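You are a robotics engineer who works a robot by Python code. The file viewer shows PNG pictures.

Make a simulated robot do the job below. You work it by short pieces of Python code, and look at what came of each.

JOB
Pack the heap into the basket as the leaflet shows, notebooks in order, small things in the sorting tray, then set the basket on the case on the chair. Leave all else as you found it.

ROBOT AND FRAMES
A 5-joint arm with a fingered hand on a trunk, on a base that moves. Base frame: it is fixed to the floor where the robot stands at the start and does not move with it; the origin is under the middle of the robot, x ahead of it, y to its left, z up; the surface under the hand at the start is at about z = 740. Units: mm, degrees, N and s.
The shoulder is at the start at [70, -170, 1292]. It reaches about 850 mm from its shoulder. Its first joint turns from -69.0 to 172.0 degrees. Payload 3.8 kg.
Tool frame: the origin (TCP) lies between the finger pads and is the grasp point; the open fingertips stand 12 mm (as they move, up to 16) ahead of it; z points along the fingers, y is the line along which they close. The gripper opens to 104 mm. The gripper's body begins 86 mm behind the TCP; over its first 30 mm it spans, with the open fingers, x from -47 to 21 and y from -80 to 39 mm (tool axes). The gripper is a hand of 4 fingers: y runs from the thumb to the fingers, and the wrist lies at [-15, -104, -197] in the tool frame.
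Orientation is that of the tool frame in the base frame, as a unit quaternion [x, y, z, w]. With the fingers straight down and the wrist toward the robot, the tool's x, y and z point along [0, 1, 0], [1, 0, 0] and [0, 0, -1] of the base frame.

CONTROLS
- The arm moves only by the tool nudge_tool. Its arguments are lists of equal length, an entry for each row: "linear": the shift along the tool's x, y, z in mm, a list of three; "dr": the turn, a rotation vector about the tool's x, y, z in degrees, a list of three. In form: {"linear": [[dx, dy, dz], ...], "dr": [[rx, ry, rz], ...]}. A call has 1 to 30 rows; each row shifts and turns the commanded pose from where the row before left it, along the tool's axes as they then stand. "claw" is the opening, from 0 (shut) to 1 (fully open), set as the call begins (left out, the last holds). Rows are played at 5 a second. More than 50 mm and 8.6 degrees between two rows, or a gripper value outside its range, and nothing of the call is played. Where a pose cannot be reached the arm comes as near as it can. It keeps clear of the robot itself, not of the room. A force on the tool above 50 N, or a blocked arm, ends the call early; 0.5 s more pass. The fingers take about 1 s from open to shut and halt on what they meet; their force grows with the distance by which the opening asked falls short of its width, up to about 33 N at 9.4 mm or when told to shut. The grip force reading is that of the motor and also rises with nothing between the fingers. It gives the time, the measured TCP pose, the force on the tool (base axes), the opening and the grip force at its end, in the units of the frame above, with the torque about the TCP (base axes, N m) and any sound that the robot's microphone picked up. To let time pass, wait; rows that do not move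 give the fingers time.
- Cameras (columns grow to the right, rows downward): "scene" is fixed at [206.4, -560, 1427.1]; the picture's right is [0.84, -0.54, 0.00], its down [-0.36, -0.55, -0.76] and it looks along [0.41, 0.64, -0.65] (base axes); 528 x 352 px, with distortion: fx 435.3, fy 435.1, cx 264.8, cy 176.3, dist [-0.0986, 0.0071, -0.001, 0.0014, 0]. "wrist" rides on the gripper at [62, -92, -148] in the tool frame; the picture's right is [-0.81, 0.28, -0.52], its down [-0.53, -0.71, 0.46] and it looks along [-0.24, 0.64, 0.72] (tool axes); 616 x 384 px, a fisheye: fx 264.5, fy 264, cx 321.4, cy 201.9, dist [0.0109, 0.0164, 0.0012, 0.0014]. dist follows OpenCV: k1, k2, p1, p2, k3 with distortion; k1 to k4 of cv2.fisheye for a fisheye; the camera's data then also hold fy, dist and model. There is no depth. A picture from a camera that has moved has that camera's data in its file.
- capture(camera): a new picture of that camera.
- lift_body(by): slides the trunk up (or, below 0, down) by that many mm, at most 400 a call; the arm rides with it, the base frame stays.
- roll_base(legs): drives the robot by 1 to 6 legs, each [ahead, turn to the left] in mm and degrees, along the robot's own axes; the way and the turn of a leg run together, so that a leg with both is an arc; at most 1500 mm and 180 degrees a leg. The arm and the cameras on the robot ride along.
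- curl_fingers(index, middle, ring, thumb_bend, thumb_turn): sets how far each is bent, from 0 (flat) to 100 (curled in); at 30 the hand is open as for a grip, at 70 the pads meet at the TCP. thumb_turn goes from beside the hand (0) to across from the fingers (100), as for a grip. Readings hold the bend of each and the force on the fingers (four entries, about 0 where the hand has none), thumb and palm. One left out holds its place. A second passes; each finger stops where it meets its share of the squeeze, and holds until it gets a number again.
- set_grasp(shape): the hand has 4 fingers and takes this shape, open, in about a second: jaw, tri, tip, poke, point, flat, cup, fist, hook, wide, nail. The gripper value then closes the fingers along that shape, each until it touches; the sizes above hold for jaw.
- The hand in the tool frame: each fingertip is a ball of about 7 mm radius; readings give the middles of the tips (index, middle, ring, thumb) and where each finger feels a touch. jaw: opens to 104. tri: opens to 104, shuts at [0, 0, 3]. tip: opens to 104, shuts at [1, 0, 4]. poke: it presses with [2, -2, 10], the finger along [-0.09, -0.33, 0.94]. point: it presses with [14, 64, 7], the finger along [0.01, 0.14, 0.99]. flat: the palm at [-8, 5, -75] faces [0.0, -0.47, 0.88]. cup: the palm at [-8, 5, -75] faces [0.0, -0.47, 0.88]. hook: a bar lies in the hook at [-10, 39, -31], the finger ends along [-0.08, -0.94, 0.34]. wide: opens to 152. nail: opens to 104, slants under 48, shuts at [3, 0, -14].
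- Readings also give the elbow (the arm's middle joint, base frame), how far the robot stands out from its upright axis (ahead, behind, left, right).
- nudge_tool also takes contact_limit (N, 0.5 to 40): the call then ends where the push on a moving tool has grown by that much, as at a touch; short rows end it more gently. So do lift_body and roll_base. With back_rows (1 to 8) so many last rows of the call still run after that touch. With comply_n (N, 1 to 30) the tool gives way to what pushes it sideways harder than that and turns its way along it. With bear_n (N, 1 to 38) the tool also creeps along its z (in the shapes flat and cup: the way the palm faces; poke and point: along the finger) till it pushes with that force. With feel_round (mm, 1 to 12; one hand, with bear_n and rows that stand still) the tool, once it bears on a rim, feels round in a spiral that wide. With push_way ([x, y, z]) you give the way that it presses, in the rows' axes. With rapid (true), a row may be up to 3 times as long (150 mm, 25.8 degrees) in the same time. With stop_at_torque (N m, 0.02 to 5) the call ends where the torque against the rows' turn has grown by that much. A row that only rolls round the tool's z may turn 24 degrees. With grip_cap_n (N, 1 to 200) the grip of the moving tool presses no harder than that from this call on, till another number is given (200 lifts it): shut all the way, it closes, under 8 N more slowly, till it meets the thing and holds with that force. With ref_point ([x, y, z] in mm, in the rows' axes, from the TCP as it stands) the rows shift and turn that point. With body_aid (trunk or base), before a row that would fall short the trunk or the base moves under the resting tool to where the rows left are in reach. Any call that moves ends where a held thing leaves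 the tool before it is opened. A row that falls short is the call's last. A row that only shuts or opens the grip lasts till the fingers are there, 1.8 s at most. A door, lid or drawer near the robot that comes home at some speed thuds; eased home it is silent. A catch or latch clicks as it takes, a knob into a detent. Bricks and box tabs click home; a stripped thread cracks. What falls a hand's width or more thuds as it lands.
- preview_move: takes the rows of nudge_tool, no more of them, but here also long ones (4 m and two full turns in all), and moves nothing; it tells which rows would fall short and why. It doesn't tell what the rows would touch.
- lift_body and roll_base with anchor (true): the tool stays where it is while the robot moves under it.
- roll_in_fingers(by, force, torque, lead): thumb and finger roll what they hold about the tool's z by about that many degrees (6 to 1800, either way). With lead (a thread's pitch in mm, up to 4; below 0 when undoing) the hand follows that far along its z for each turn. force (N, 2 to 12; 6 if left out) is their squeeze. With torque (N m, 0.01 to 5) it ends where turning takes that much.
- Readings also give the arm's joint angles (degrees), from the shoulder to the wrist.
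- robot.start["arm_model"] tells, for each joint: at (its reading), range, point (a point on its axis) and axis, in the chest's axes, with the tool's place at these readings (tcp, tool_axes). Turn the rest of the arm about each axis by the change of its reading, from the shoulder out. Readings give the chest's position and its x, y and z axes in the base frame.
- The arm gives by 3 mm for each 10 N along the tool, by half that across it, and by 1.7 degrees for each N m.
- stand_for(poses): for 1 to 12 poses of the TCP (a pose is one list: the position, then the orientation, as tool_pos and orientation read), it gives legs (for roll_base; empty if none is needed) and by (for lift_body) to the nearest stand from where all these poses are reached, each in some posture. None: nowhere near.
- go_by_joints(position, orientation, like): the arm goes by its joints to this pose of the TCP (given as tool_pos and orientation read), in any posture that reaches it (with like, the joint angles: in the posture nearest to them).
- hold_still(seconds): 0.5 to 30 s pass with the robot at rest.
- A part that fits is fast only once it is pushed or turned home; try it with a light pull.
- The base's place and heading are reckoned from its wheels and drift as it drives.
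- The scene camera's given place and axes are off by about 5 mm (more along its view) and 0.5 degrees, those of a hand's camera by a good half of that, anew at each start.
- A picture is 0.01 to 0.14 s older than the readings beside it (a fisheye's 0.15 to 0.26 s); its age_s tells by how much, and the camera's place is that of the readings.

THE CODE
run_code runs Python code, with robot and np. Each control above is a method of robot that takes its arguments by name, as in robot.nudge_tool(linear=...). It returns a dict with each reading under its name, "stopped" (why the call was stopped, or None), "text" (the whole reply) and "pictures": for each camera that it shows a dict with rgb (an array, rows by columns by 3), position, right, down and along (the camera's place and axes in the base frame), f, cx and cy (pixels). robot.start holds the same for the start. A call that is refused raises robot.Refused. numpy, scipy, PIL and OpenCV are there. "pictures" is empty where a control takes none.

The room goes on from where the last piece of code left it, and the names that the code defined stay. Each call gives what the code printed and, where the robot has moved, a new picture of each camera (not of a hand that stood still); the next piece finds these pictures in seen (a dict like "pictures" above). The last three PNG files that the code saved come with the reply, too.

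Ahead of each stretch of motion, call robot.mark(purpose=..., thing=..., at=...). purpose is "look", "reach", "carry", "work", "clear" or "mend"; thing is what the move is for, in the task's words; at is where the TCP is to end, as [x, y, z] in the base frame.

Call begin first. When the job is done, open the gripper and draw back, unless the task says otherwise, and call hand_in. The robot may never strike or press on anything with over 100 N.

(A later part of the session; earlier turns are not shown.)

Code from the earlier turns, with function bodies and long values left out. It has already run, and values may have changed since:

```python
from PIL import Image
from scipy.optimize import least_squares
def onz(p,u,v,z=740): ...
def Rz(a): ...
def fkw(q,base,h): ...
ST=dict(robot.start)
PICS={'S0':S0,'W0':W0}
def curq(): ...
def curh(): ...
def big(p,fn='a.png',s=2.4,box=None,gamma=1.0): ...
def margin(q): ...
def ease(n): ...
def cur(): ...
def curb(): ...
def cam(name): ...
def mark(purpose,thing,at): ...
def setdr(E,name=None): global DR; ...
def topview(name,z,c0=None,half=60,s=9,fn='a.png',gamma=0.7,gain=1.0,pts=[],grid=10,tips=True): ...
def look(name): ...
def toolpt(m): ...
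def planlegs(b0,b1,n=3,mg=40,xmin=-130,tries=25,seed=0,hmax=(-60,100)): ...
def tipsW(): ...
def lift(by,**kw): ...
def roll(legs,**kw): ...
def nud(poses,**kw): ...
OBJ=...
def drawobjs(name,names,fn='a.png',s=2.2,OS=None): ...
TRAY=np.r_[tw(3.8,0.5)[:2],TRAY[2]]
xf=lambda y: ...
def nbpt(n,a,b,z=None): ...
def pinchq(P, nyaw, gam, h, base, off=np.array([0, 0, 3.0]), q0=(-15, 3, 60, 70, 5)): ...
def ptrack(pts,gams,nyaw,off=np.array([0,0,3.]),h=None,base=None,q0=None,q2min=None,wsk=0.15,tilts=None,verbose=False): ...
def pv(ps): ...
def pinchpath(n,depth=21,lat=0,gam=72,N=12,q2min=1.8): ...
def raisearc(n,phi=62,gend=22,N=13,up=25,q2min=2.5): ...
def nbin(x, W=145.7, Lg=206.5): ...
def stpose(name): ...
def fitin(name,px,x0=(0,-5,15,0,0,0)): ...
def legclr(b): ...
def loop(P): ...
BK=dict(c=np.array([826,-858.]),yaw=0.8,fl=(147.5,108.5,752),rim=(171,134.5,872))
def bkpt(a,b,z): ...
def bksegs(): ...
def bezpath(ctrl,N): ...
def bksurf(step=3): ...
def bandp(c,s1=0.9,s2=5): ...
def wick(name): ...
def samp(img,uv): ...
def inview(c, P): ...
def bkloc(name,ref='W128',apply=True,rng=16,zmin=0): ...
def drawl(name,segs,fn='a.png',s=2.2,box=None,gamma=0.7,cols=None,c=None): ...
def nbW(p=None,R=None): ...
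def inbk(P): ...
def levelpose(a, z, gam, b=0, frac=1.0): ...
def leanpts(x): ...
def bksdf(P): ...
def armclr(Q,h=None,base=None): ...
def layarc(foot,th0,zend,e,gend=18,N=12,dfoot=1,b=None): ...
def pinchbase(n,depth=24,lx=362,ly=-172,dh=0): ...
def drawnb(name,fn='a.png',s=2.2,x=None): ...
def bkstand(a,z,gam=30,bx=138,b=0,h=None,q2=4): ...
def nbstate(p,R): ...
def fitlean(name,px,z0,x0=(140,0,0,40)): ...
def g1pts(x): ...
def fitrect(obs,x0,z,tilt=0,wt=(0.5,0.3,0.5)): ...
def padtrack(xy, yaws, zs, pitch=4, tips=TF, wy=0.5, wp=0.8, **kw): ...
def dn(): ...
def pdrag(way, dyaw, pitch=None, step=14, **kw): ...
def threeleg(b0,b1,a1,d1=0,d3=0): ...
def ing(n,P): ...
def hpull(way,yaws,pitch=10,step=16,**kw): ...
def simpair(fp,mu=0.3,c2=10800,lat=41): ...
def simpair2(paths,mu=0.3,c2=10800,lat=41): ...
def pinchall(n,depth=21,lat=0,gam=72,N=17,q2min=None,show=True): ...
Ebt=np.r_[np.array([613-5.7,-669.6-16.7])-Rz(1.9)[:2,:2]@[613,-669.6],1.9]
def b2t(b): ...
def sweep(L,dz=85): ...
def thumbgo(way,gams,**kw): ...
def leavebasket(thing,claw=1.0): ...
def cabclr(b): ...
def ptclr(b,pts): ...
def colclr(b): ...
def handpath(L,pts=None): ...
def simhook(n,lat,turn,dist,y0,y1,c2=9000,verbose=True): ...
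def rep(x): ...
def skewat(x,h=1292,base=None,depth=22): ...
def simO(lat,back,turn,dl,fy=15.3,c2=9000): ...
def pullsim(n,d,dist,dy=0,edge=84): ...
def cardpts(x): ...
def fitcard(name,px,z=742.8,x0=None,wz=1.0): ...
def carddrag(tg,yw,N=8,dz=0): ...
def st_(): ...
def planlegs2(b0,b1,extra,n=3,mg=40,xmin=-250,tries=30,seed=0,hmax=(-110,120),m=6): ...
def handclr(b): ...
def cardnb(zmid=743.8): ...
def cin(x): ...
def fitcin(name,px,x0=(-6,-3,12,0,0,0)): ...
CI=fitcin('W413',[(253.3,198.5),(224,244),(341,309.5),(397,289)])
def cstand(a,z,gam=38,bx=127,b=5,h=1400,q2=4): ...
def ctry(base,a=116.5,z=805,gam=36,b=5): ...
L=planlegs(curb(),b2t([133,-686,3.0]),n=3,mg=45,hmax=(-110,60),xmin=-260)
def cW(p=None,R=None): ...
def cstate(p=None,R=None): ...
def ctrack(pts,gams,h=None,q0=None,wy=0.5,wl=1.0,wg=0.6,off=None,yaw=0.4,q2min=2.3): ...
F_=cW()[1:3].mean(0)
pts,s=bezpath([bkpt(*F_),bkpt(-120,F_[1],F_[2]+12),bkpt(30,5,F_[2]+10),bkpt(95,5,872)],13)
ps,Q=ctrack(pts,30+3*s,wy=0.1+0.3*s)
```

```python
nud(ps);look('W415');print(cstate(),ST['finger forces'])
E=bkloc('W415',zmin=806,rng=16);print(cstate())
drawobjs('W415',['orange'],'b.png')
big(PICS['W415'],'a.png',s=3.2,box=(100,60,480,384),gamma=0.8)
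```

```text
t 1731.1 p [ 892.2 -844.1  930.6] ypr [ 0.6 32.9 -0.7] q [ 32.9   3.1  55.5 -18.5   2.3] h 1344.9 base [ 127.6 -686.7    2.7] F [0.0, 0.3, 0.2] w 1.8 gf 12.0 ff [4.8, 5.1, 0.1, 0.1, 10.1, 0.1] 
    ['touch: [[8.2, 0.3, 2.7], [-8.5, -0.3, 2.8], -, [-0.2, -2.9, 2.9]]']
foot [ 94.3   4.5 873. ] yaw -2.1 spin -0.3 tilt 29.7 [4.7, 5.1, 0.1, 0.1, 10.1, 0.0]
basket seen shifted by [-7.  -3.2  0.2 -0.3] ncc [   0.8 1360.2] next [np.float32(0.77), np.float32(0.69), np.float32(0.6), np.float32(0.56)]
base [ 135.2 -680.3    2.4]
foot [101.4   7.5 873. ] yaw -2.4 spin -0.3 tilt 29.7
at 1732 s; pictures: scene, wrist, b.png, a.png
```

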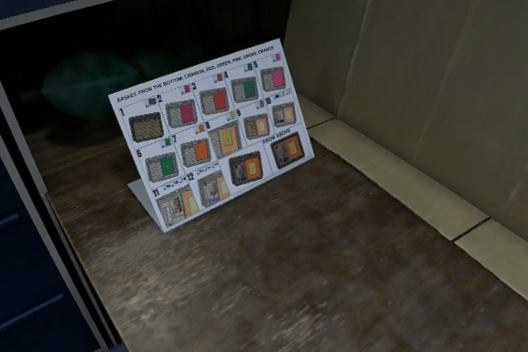

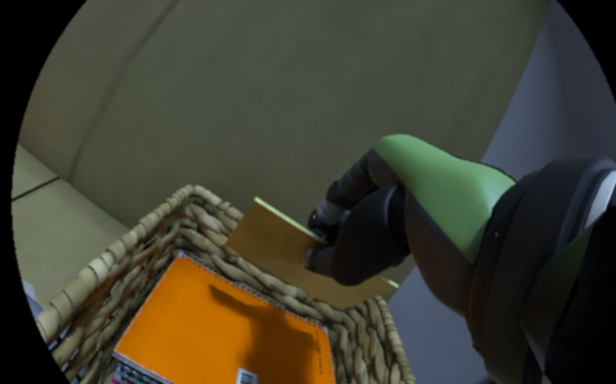

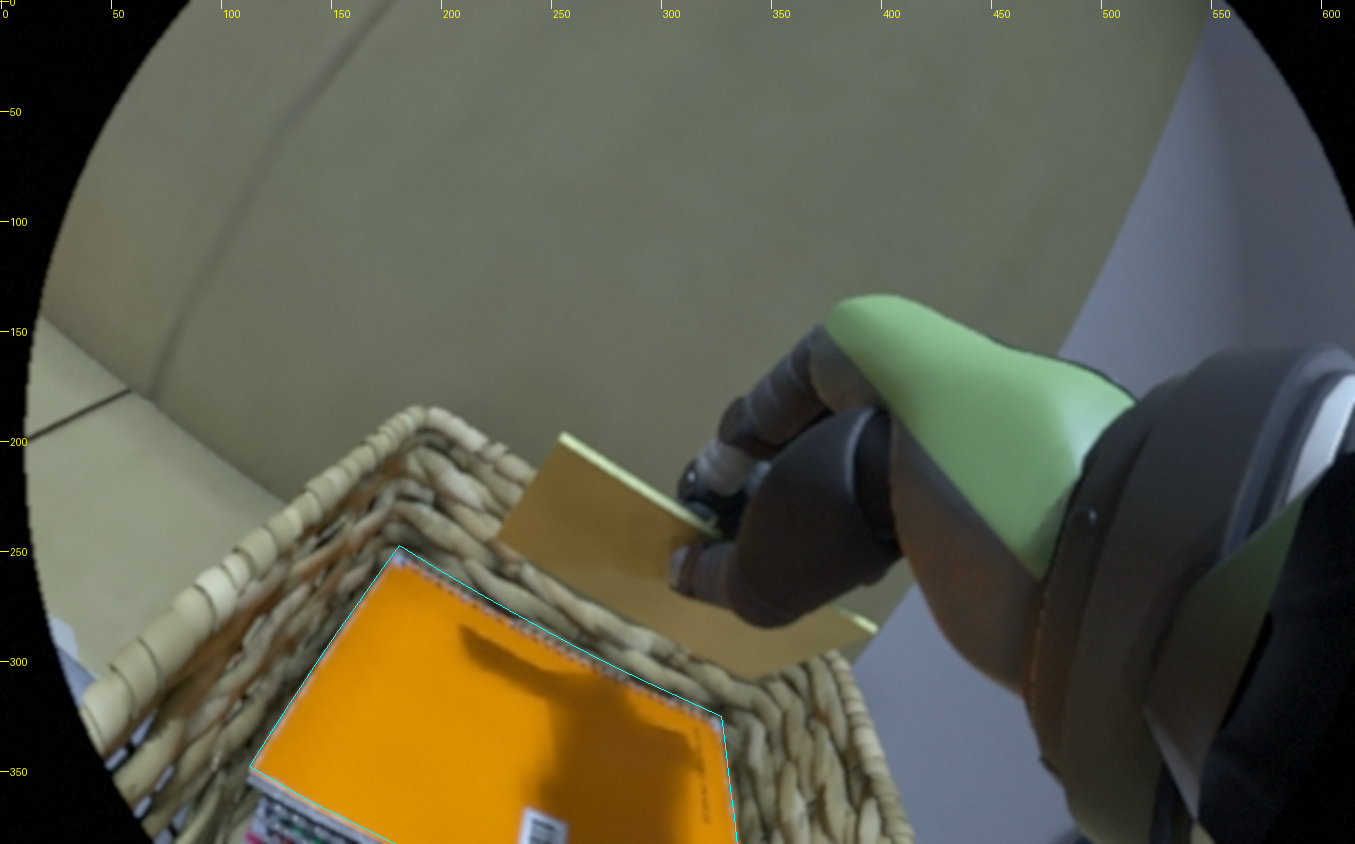

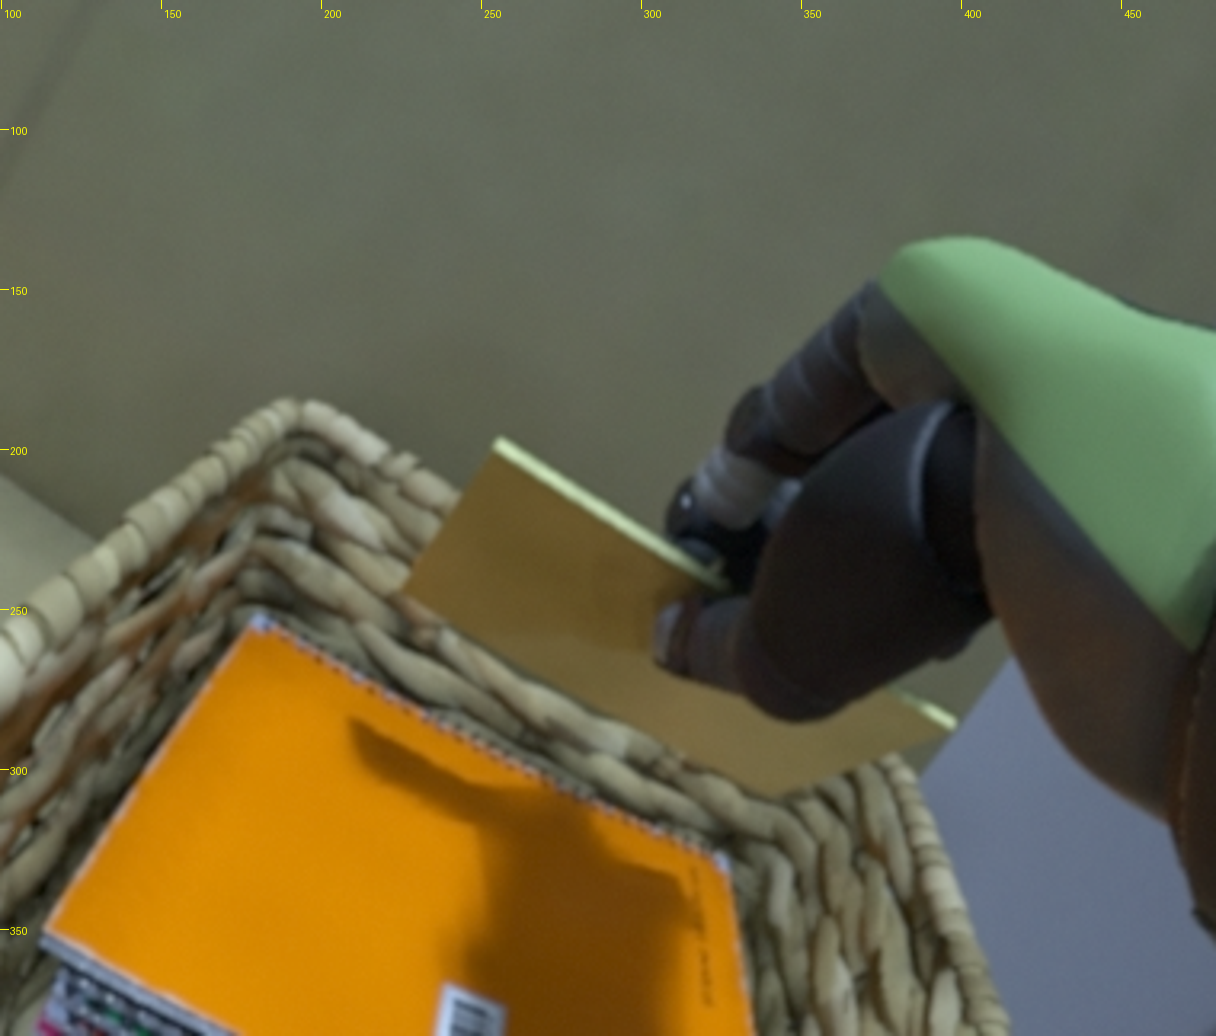

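```python
c=cam('W415');K=[inbk(onz(c,*uv,805)) for uv in [(180,252),(112,350),(326,327)]];print(np.round(K,1),'mid',((K[1]+K[2])/2).round(1),'yaw',np.degrees(np.arctan2(-(K[0]-K[2])[0],(K[0]-K[2])[1])))
h1=curh()-45
ps,Q=ctrack([bkpt(105,6,822),bkpt(111,5.5,815),bkpt(115,5,809),bkpt(115.5,5,807)],[35,37,39,40],h=h1)
for (p,R),q in zip(ps,Q): print(q.round(1),cstate(p,R))
print(armclr(Q,h1))
pin=np.array([0,-2.0,3.]);N_=cin(CI);print('pinch to foot',np.linalg.norm(N_[1:3].mean(0)[1:]-pin[1:]))
for g in (30,35,40):
  for th in (50,60,68):
    P=bkpt(115.5-61*np.sin(np.radians(th)),5+6.8,806+61*np.cos(np.radians(th)));ps_,Q_=ctrack([P],[g],h=h1,off=pin,q0=Q[-1]);print(g,th,Q_[0].round(1),armclr(Q_,h1))
```

```text
[[142.4 106.9 805. ]
 [  2.9 107.8 805. ]
 [146.6 -94.1 805. ]] mid [ 74.8   6.9 805. ] yaw 1.2077067526158096
[ 32.8   3.2  52.7 -13.6   2.3] foot [105.   6. 822.] yaw -2.3 spin -0.3 tilt 31.8
[33.8  3.2 47.8 -7.7  2.2] foot [111.    5.5 815. ] yaw -2.2 spin -0.2 tilt 33.8
[34.7  3.2 43.3 -2.   2.1] foot [115.   5. 809.] yaw -2.2 spin -0.2 tilt 35.8
[34.7  3.1 41.9  0.3  2.1] foot [115.5   5.  807. ] yaw -2.1 spin -0.2 tilt 36.8
(array([67., 57., 45., 40.]), array([59., 46., 33., 27.]), array([81., 74., 67., 63.]))
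pinch to foot 61.05985597408837
30 50 [ 34.5   3.2  46.9 -14.5   2.4] (array([55.]), array([49.]), array([72.]))
30 60 [ 33.5   3.2  47.  -13.5   2.4] (array([47.]), array([39.]), array([62.]))
30 68 [ 33.1   3.2  46.1 -12.2   2.4] (array([40.]), array([30.]), array([55.]))
35 50 [33.1  3.3 46.  -7.1  2.3] (array([43.]), array([30.]), array([59.]))
35 60 [32.2  3.3 45.8 -6.   2.4] (array([35.]), array([20.]), array([49.]))
35 68 [31.8  3.2 44.7 -4.6  2.4] (array([29.]), array([11.]), array([42.]))
40 50 [32.4  3.3 43.5  1.   2.3] (array([31.]), array([11.]), array([47.]))
40 60 [31.6  3.3 43.1  2.3  2.3] (array([25.]), array([0.]), array([37.]))
40 68 [31.4  3.3 41.7  3.8  2.3] (array([21.]), array([-8.]), array([31.]))
at 1732 s; pictures: none, as the robot has not moved
```

```python
def ctrack2(pts,gams,off,h=None,q0=None,strike=1.2,th=60,q2min=2.3):
    first=q0 is None;h=curh() if h is None else h;base=curb();q=curq() if first else np.array(q0,float)
    a=fkw(curq(),base,curh());s_=cur();o=s_[0]-a[0];e0=s_[1]@a[1].T;N_=cin(CI);ex=(N_[1]-N_[2])/127
    fw=Rz(BK['yaw'])@[1.,0,0];n=Rz(BK['yaw']+strike)@[np.cos(np.radians(th)),0,np.sin(np.radians(th))];ps=[];Q=[]
    for P,g in zip(pts,gams):
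        def f(x):
            p,R=fkw(x,base,h);R=e0@R;e=R@ex
            return np.r_[(p+o+R@off-P)*2,57*(e@n),(np.degrees(np.arctan2(R[:,2]@fw,-R[2,2]))-g),6*max(0,q2min-x[1]),3*max(0,3-margin(x)),(x-q)*0.02]
        q=least_squares(f,q).x;p,R=fkw(q,base,h);R=e0@R;ps.append((p+o,R));Q.append(q)
    return ps,np.array(Q)
ft=cin(CI)[1:3].mean(0)
lift(-45)
ps,Q=ctrack2([bkpt(106,7,823),bkpt(111,6.5,816),bkpt(113.5,6,810),bkpt(114,6,808)],[34,35,36,36],ft)
for (p,R),q in zip(ps,Q): print(q.round(1),cstate(p,R))
assert pv(ps);nud(ps);look('W416');print(cstate(),ST['finger forces'],ST['force'])
big(PICS['W416'],'a.png',s=3.2,box=(100,100,480,384),gamma=0.8)
```

```text
t 1732.8 p [ 899.7 -841.5  886.1] ypr [ 0.2 33.1 -0.6] q [ 32.8   3.2  55.7 -18.6   2.3] h 1300.6 base [ 135.1 -680.8    2.4] F [0.2, 0.3, -0.6] w 1.8 gf 12.4 ff [4.8, 5.1, 0.0, 0.0, 10.1, 0.0] 
    ['touch: [[7.9, 0.4, 2.8], [-9.4, 0.5, 3.3], -, [-0.4, -2.7, 2.7]]']
[ 33.4   3.   52.8 -15.4   0.6] foot [106.   7. 823.] yaw -1.8 spin -1.7 tilt 30.7
[ 34.6   3.   48.5 -11.3   0.5] foot [111.    6.5 816. ] yaw -1.8 spin -1.7 tilt 31.7
[35.2  3.  45.3 -7.7  0.4] foot [113.5   6.  810. ] yaw -1.8 spin -1.7 tilt 32.7
[35.5  3.  44.4 -7.1  0.4] foot [114.   6. 808.] yaw -1.8 spin -1.7 tilt 32.7
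4 rows: every row is in reach
t 1733.8 p [ 907.8 -842.2  864.8] ypr [ 1.8 36.2 -2.3] q [35.4  2.9 44.4 -6.6  0.6] h 1300.6 base [ 135.3 -680.9    2.4] F [-0.6, -0.1, -0.2] w 1.8 gf 11.8 ff [4.8, 5.1, 0.0, 0.0, 10.0, 0.0] 
    ['touch: [[7.5, 0.4, 2.8], [-9.8, 0.0, 3.3], -, [0.7, -2.6, 1.7]]']
foot [113.6   5.1 809.1] yaw -1.7 spin -1.6 tilt 33.0 [4.8, 5.1, 0.0, 0.1, 10.0, 0.1] [-0.1, 1.5, -1.0]
at 1734 s; pictures: scene, wrist, a.png
```

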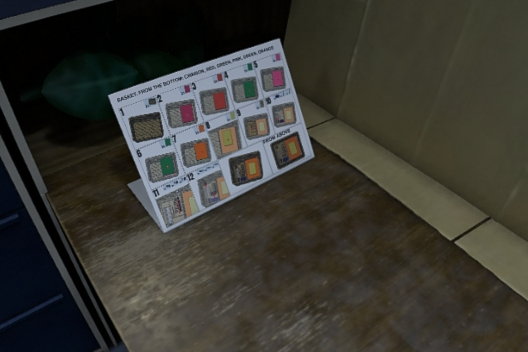

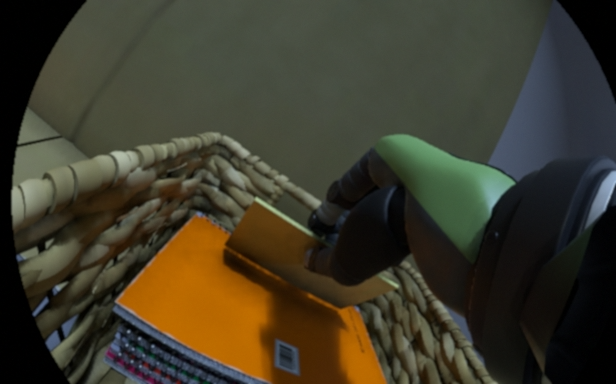

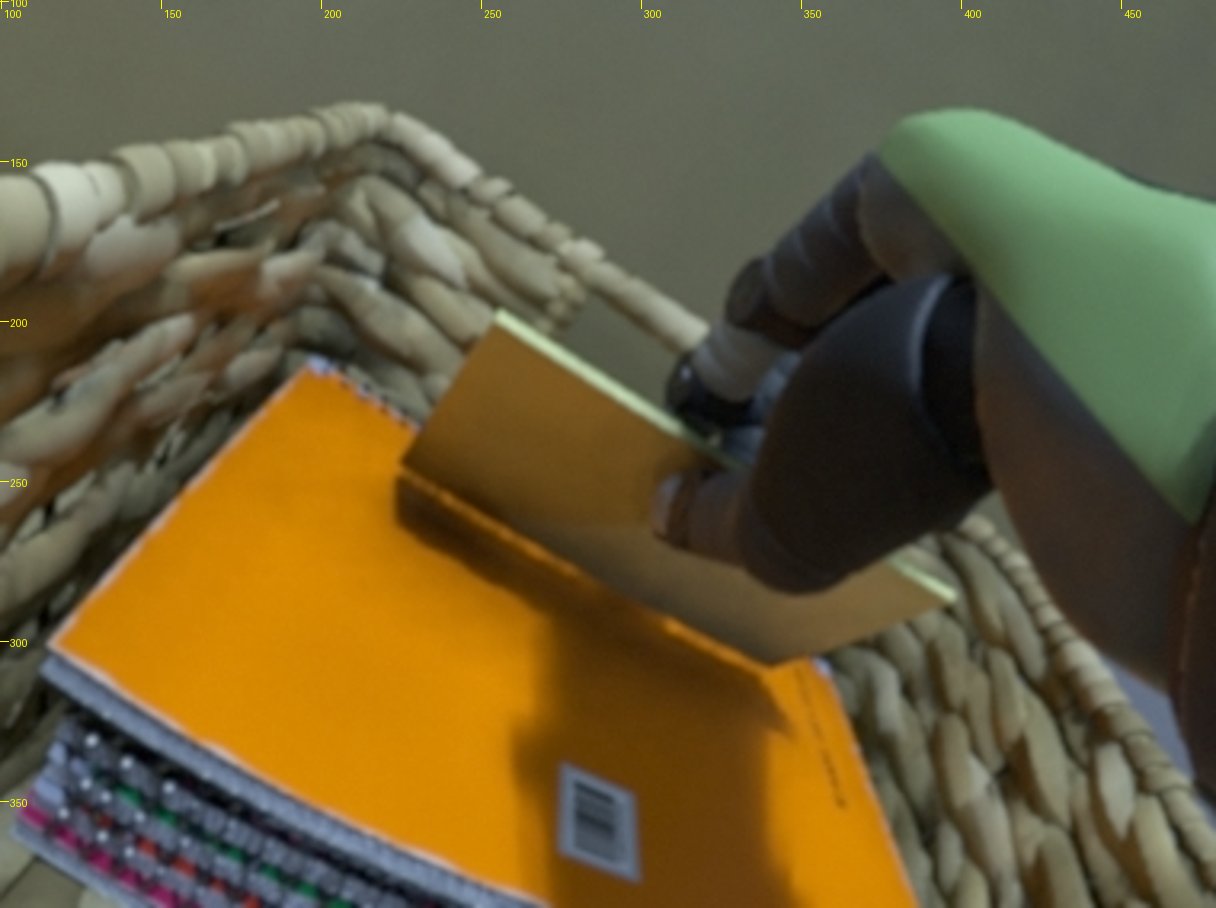

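```python
c=cam('W416');K=[inbk(onz(c,*uv,805)) for uv in [(196,212),(114,301),(356,306)]];print(np.round(K,1),'mid',((K[1]+K[2])/2).round(1))
pin=np.array([0,-2.3,3.]);P0=inbk(toolpt(pin));print(P0)
t=np.array(ease(8));th=np.radians(34+28*t)
pts=[bkpt(114-61*np.sin(a),P0[1]+1*s,805.5+61*np.cos(a)+3*(1-s)**4) for a,s in zip(th,t)]
ps,Q=ctrack2(pts,36-3*t,pin);print(Q[[0,-1]].round(1),armclr(Q),[inbk(p).round(1) for p in pts[:2]+pts[-1:]])
assert pv(ps);nud(ps,grip_cap_n=6);look('W417');print(ST['finger forces'],ST['force'],[inbk(t).round(1) for t in tipsW()])
big(PICS['W417'],'a.png',s=3.2,box=(100,100,480,384),gamma=0.8)
```

```text
[[138.4 108.4 805. ]
 [  4.6 108.1 805. ]
 [144.6 -90.3 805. ]] mid [ 74.6   8.9 805. ]
[ 81.9  14.3 861. ]
[[34.8  3.  45.1 -7.2  0.5]
 [32.3  2.9 46.7 -9.2  0.7]] (array([50., 48., 45., 43., 41., 38., 37., 35.]), array([44., 41., 38., 35., 32., 29., 27., 26.]), array([73., 69., 66., 62., 59., 56., 53., 52.])) [array([ 78.4,  14.4, 857.3]), array([ 75.4,  14.5, 854. ]), array([ 60.1,  15.3, 834.1])]
8 rows: every row is in reach
t 1736.4 p [ 887.3 -840.2  839.3] ypr [ 2.  33.4 -2.3] q [32.3  2.9 46.7 -8.7  0.6] h 1300.6 base [ 134.7 -680.7    2.4] F [0.3, -0.1, 3.7] w 0.7 gf 6.0 ff [3.2, 7.8, 0.0, 0.0, 7.6, 0.0] 
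    ['touch: [[8.1, 0.2, 6.2], [-4.6, 3.0, 11.1], -, [-0.4, -11.6, -8.1]]']
[3.1, 7.5, 0.2, 0.0, 7.5, 0.0] [0.7, -0.6, 2.2] [array([ 67.3,  24.5, 839.7]), array([ 68.3,   8.3, 839.5]), array([ 22.1,  -6.4, 893.4]), array([ 54.4,  16.1, 830.7])]
at 1737 s; pictures: scene, wrist, a.png
```

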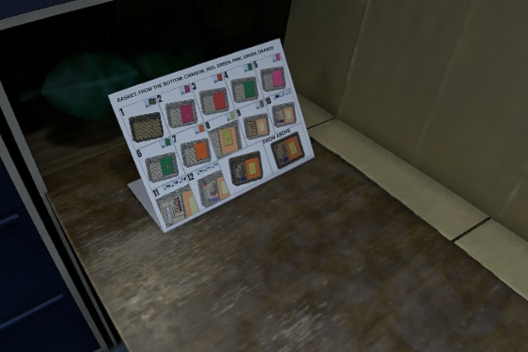

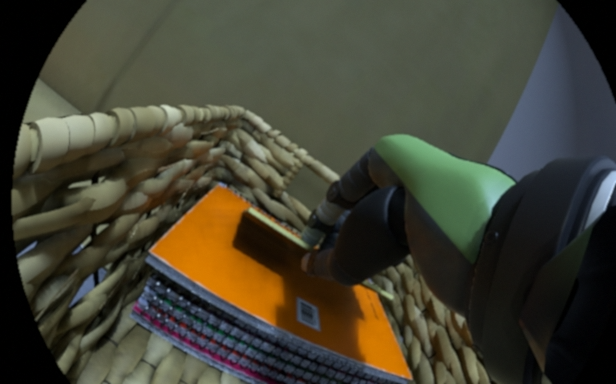

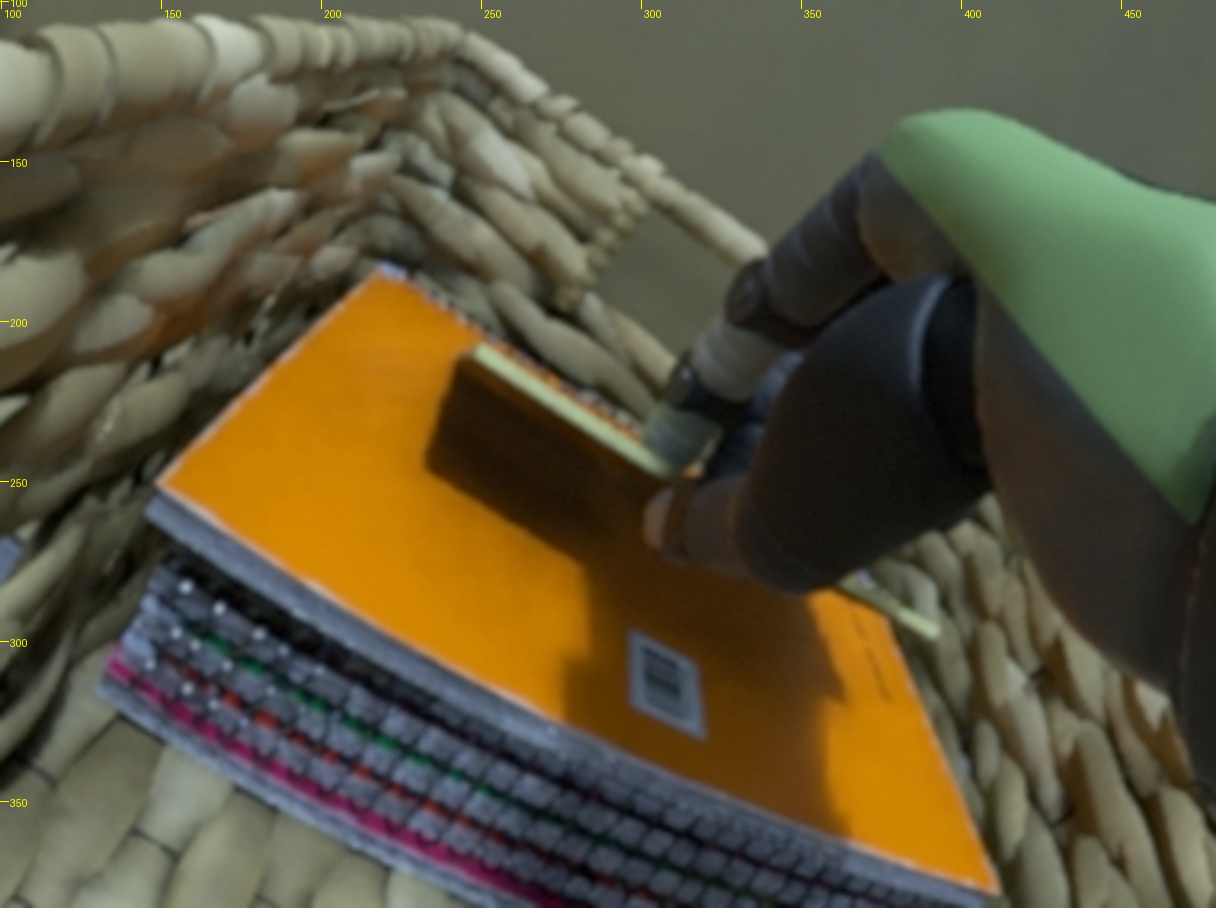

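```python
P0=inbk(toolpt(pin));t=np.array(ease(5))
ps,Q=ctrack2([bkpt(P0[0]-11*s,P0[1],P0[2]+2*s) for s in t],33-2*t,pin);print(armclr(Q))
mark('clear','yellow card',ps[-1][0])
assert pv(ps);nud(ps,claw=0.5);look('W418');print(ST['finger forces'],ST['force'],[inbk(t).round(1) for t in tipsW()])
big(PICS['W418'],'a.png',s=3.2,box=(100,100,480,384),gamma=0.8)
```

```text
(array([37., 39., 40., 42., 42.]), array([27., 29., 30., 32., 32.]), array([52., 51., 51., 50., 50.]))
5 rows: every row is in reach
t 1738.5 p [ 875.9 -840.   838.8] ypr [ 1.8 30.5 -2.1] q [ 30.    2.9  52.7 -15.2   0.6] h 1300.6 base [ 135.4 -680.9    2.4] F [0.3, -0.1, -0.4] w 51.7 gf 0.0 ff [0.1, 0.0, 0.0, 0.0, 0.1, 0.0] 
[0.1, 0.1, 0.1, 0.0, 0.0, 0.1] [0.0, 0.1, -0.5] [array([ 79.3,  27.1, 852. ]), array([ 80.4,  10. , 852.1]), array([ 16.4,  -6.2, 884.7]), array([ 22.8,  17.1, 819.6])]
at 1739 s; pictures: scene, wrist, a.png
```

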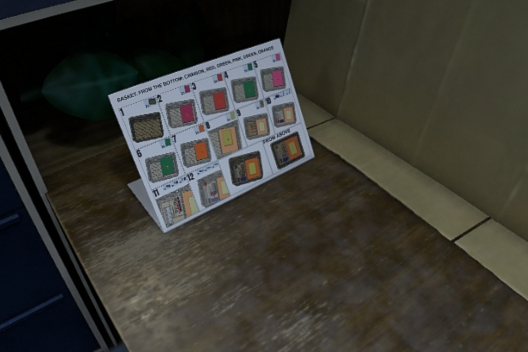

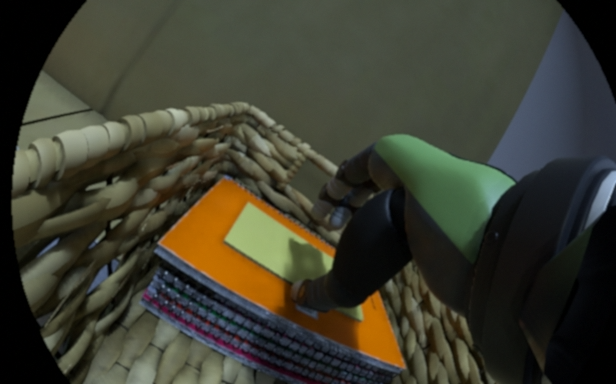

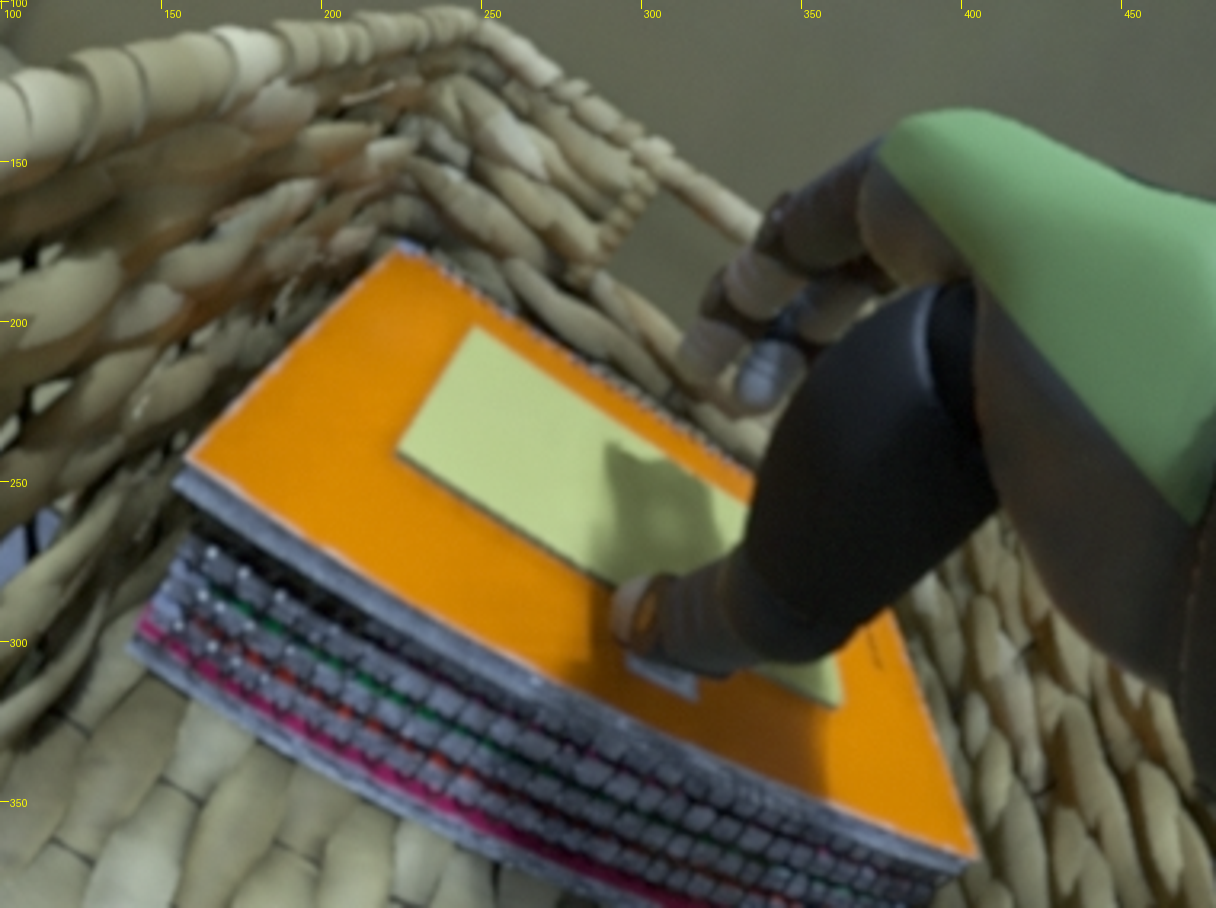

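```python
c=cam('W418')
K=np.array([inbk(onz(c,*uv,805)) for uv in [(224,176),(157,242),(404.5,367.5)]]);print(K.round(1),'mid',((K[0]+K[2])/2).round(1),'yaw',np.degrees(np.arctan2(-(K[1]-K[2])[0],(K[1]-K[2])[1])))
K=np.array([inbk(onz(c,*uv,807)) for uv in [(247.5,201),(223,240),(363,319.5)]]);print(K.round(1),'mid',((K[0]+K[2])/2).round(1),'yaw',np.degrees(np.arctan2(-(K[1]-K[2])[0],(K[1]-K[2])[1])))
print(BK,TRAY)
```

```text
[[135.5 108.7 805. ]
 [  4.9 109.3 805. ]
 [  6.6 -99.4 805. ]] mid [ 71.1   4.7 805. ] yaw 0.4752185990062266
[[114.9  74.9 807. ]
 [ 41.5  76.  807. ]
 [ 41.9 -55.3 807. ]] mid [ 78.4   9.8 807. ] yaw 0.1990433660811155
{'c': array([ 826., -858.]), 'yaw': 0.8, 'fl': (147.5, 108.5, 752), 'rim': (171, 134.5, 872)} [ 288.7 -727.1  -62.6]
at 1739 s; pictures: none, as the robot has not moved
```

```python
OBJ['card'][:3]=list(bkpt(78,9.8,807)[:2])+[-89.0]
leavebasket('yellow card',claw=0.5)
look('W419');E=bkloc('W419',zmin=806,rng=12,apply=False)
big(PICS['W419'],'a.png',s=2.2,gamma=0.8)
topview('W419',752,c0=(800,-858),half=190,s=2.6,fn='b.png',grid=50,tips=False,pts=[bkpt(a,b,752) for a in (-147.5,0) for b in (-108.5,108.5)])
```

```text
(array([ 54.,  82., 116., 111., 104.,  98.,  97., 100., 106., 111.]), array([ 48.,  81., 116., 144., 163., 178., 191., 201., 209., 212.]), array([ 59.,  81., 110., 132., 145., 152., 156., 159., 162., 164.]))
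10 rows: every row is in reach
t 1741.6 p [ 663.8 -842.5  928.8] ypr [-4.   3.   0.4] q [ 10.5   4.3 116.7 -87.4   7.1] h 1300.6 base [ 135.3 -680.9    2.4] F [0.3, 0.0, 0.5] w 51.5 gf 0.2 ff [0.0, 0.1, 0.0, 0.0, 0.1, 0.1] 
basket seen shifted by [ 1.9  1.3 -0.3 -1. ] ncc [   0.7 1456.7] next [np.float32(0.6), np.float32(0.57), np.float32(0.52), np.float32(0.52)]
at 1742 s; pictures: scene, wrist, a.png, b.png
```

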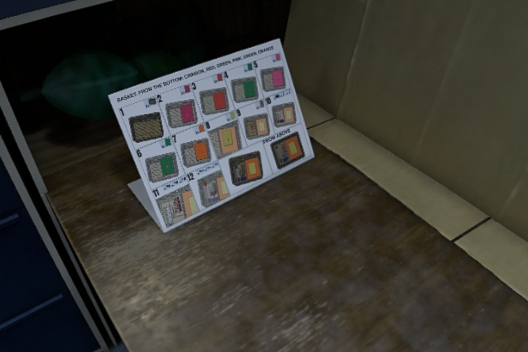

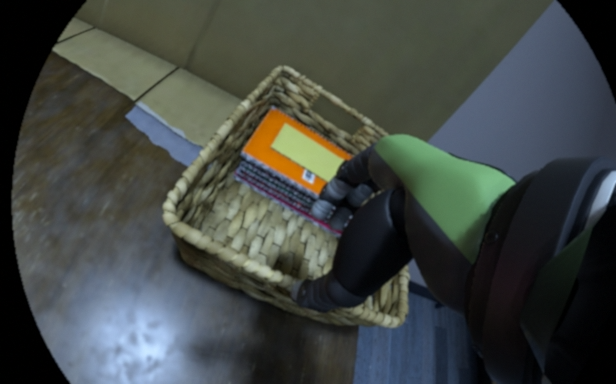

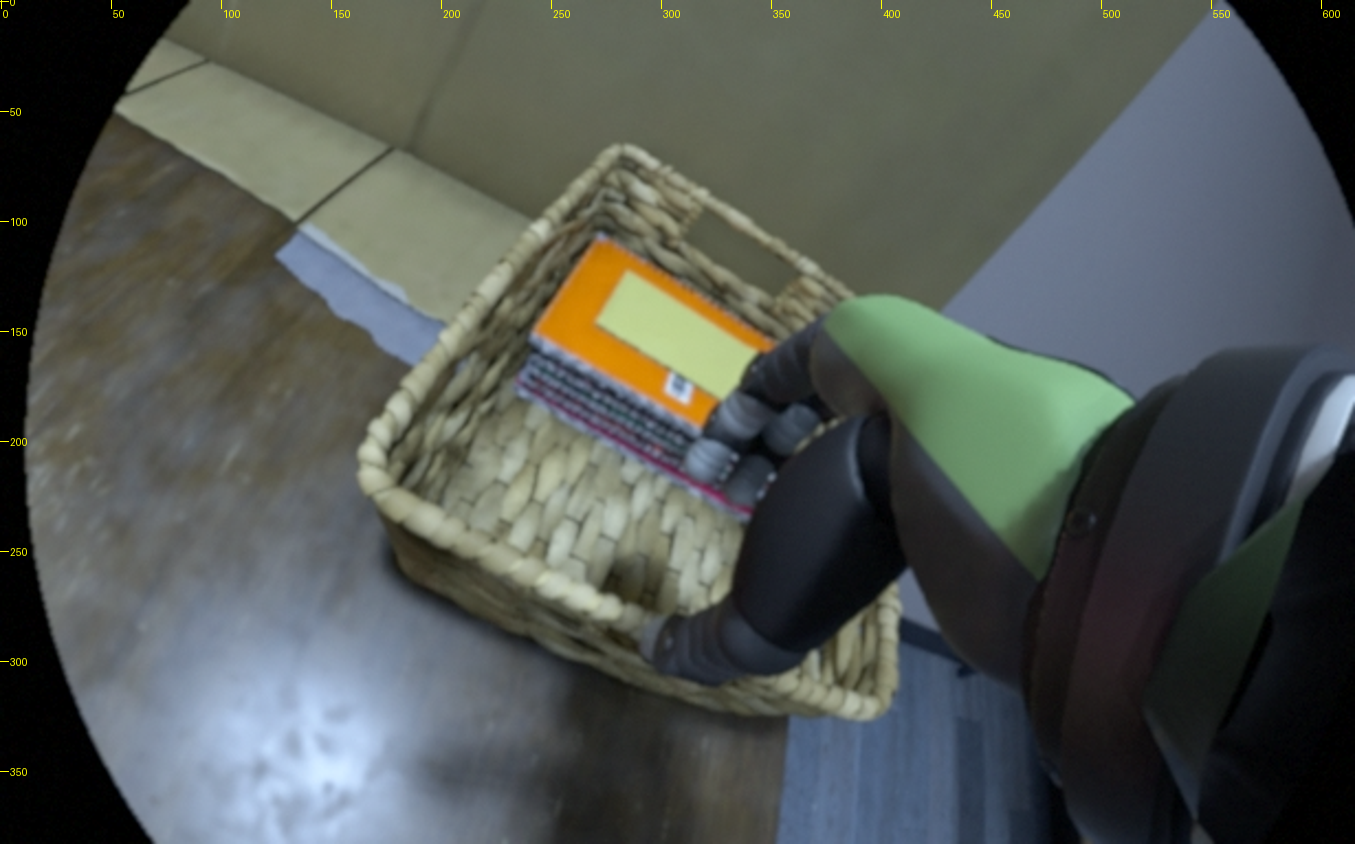

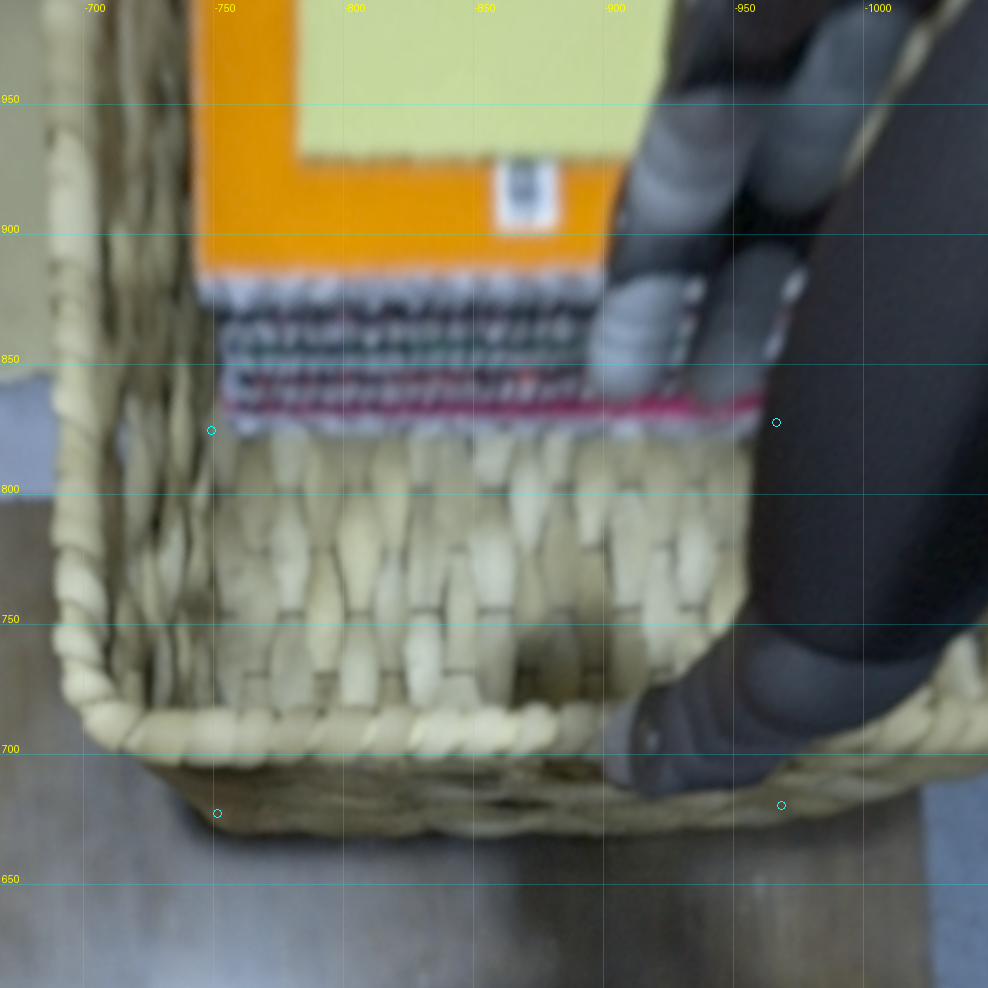

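```python
LP=np.array([470,60,840.]);out=[]
for n,p in PICS.items():
    if n.startswith('W'):
        try:
            c=cam(n);d=LP-c['position'];r=np.linalg.norm(d);out.append((round(r),round(float(d@c['along']/r),2),n))
        except Exception as e: pass
print(sorted(o for o in out if o[1]>0.6)[:12])
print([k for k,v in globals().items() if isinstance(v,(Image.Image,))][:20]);import os;print([f for f in os.listdir('.') if f.endswith('.png')][:40])
```

```text
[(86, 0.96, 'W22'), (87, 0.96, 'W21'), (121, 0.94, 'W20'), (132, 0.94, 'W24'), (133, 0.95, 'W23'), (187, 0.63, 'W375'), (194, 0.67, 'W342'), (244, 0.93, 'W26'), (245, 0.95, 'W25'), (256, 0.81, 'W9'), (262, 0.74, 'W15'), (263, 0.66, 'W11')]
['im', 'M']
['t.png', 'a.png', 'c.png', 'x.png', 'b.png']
at 1742 s; pictures: none, as the robot has not moved
```

```python
big(PICS['W21'],'a.png',s=2.4);big(PICS['W23'],'b.png',s=2.4);big(PICS['W22'],'c.png',s=2.4)
```

```text
at 1742 s; pictures: a.png, b.png, c.png
```

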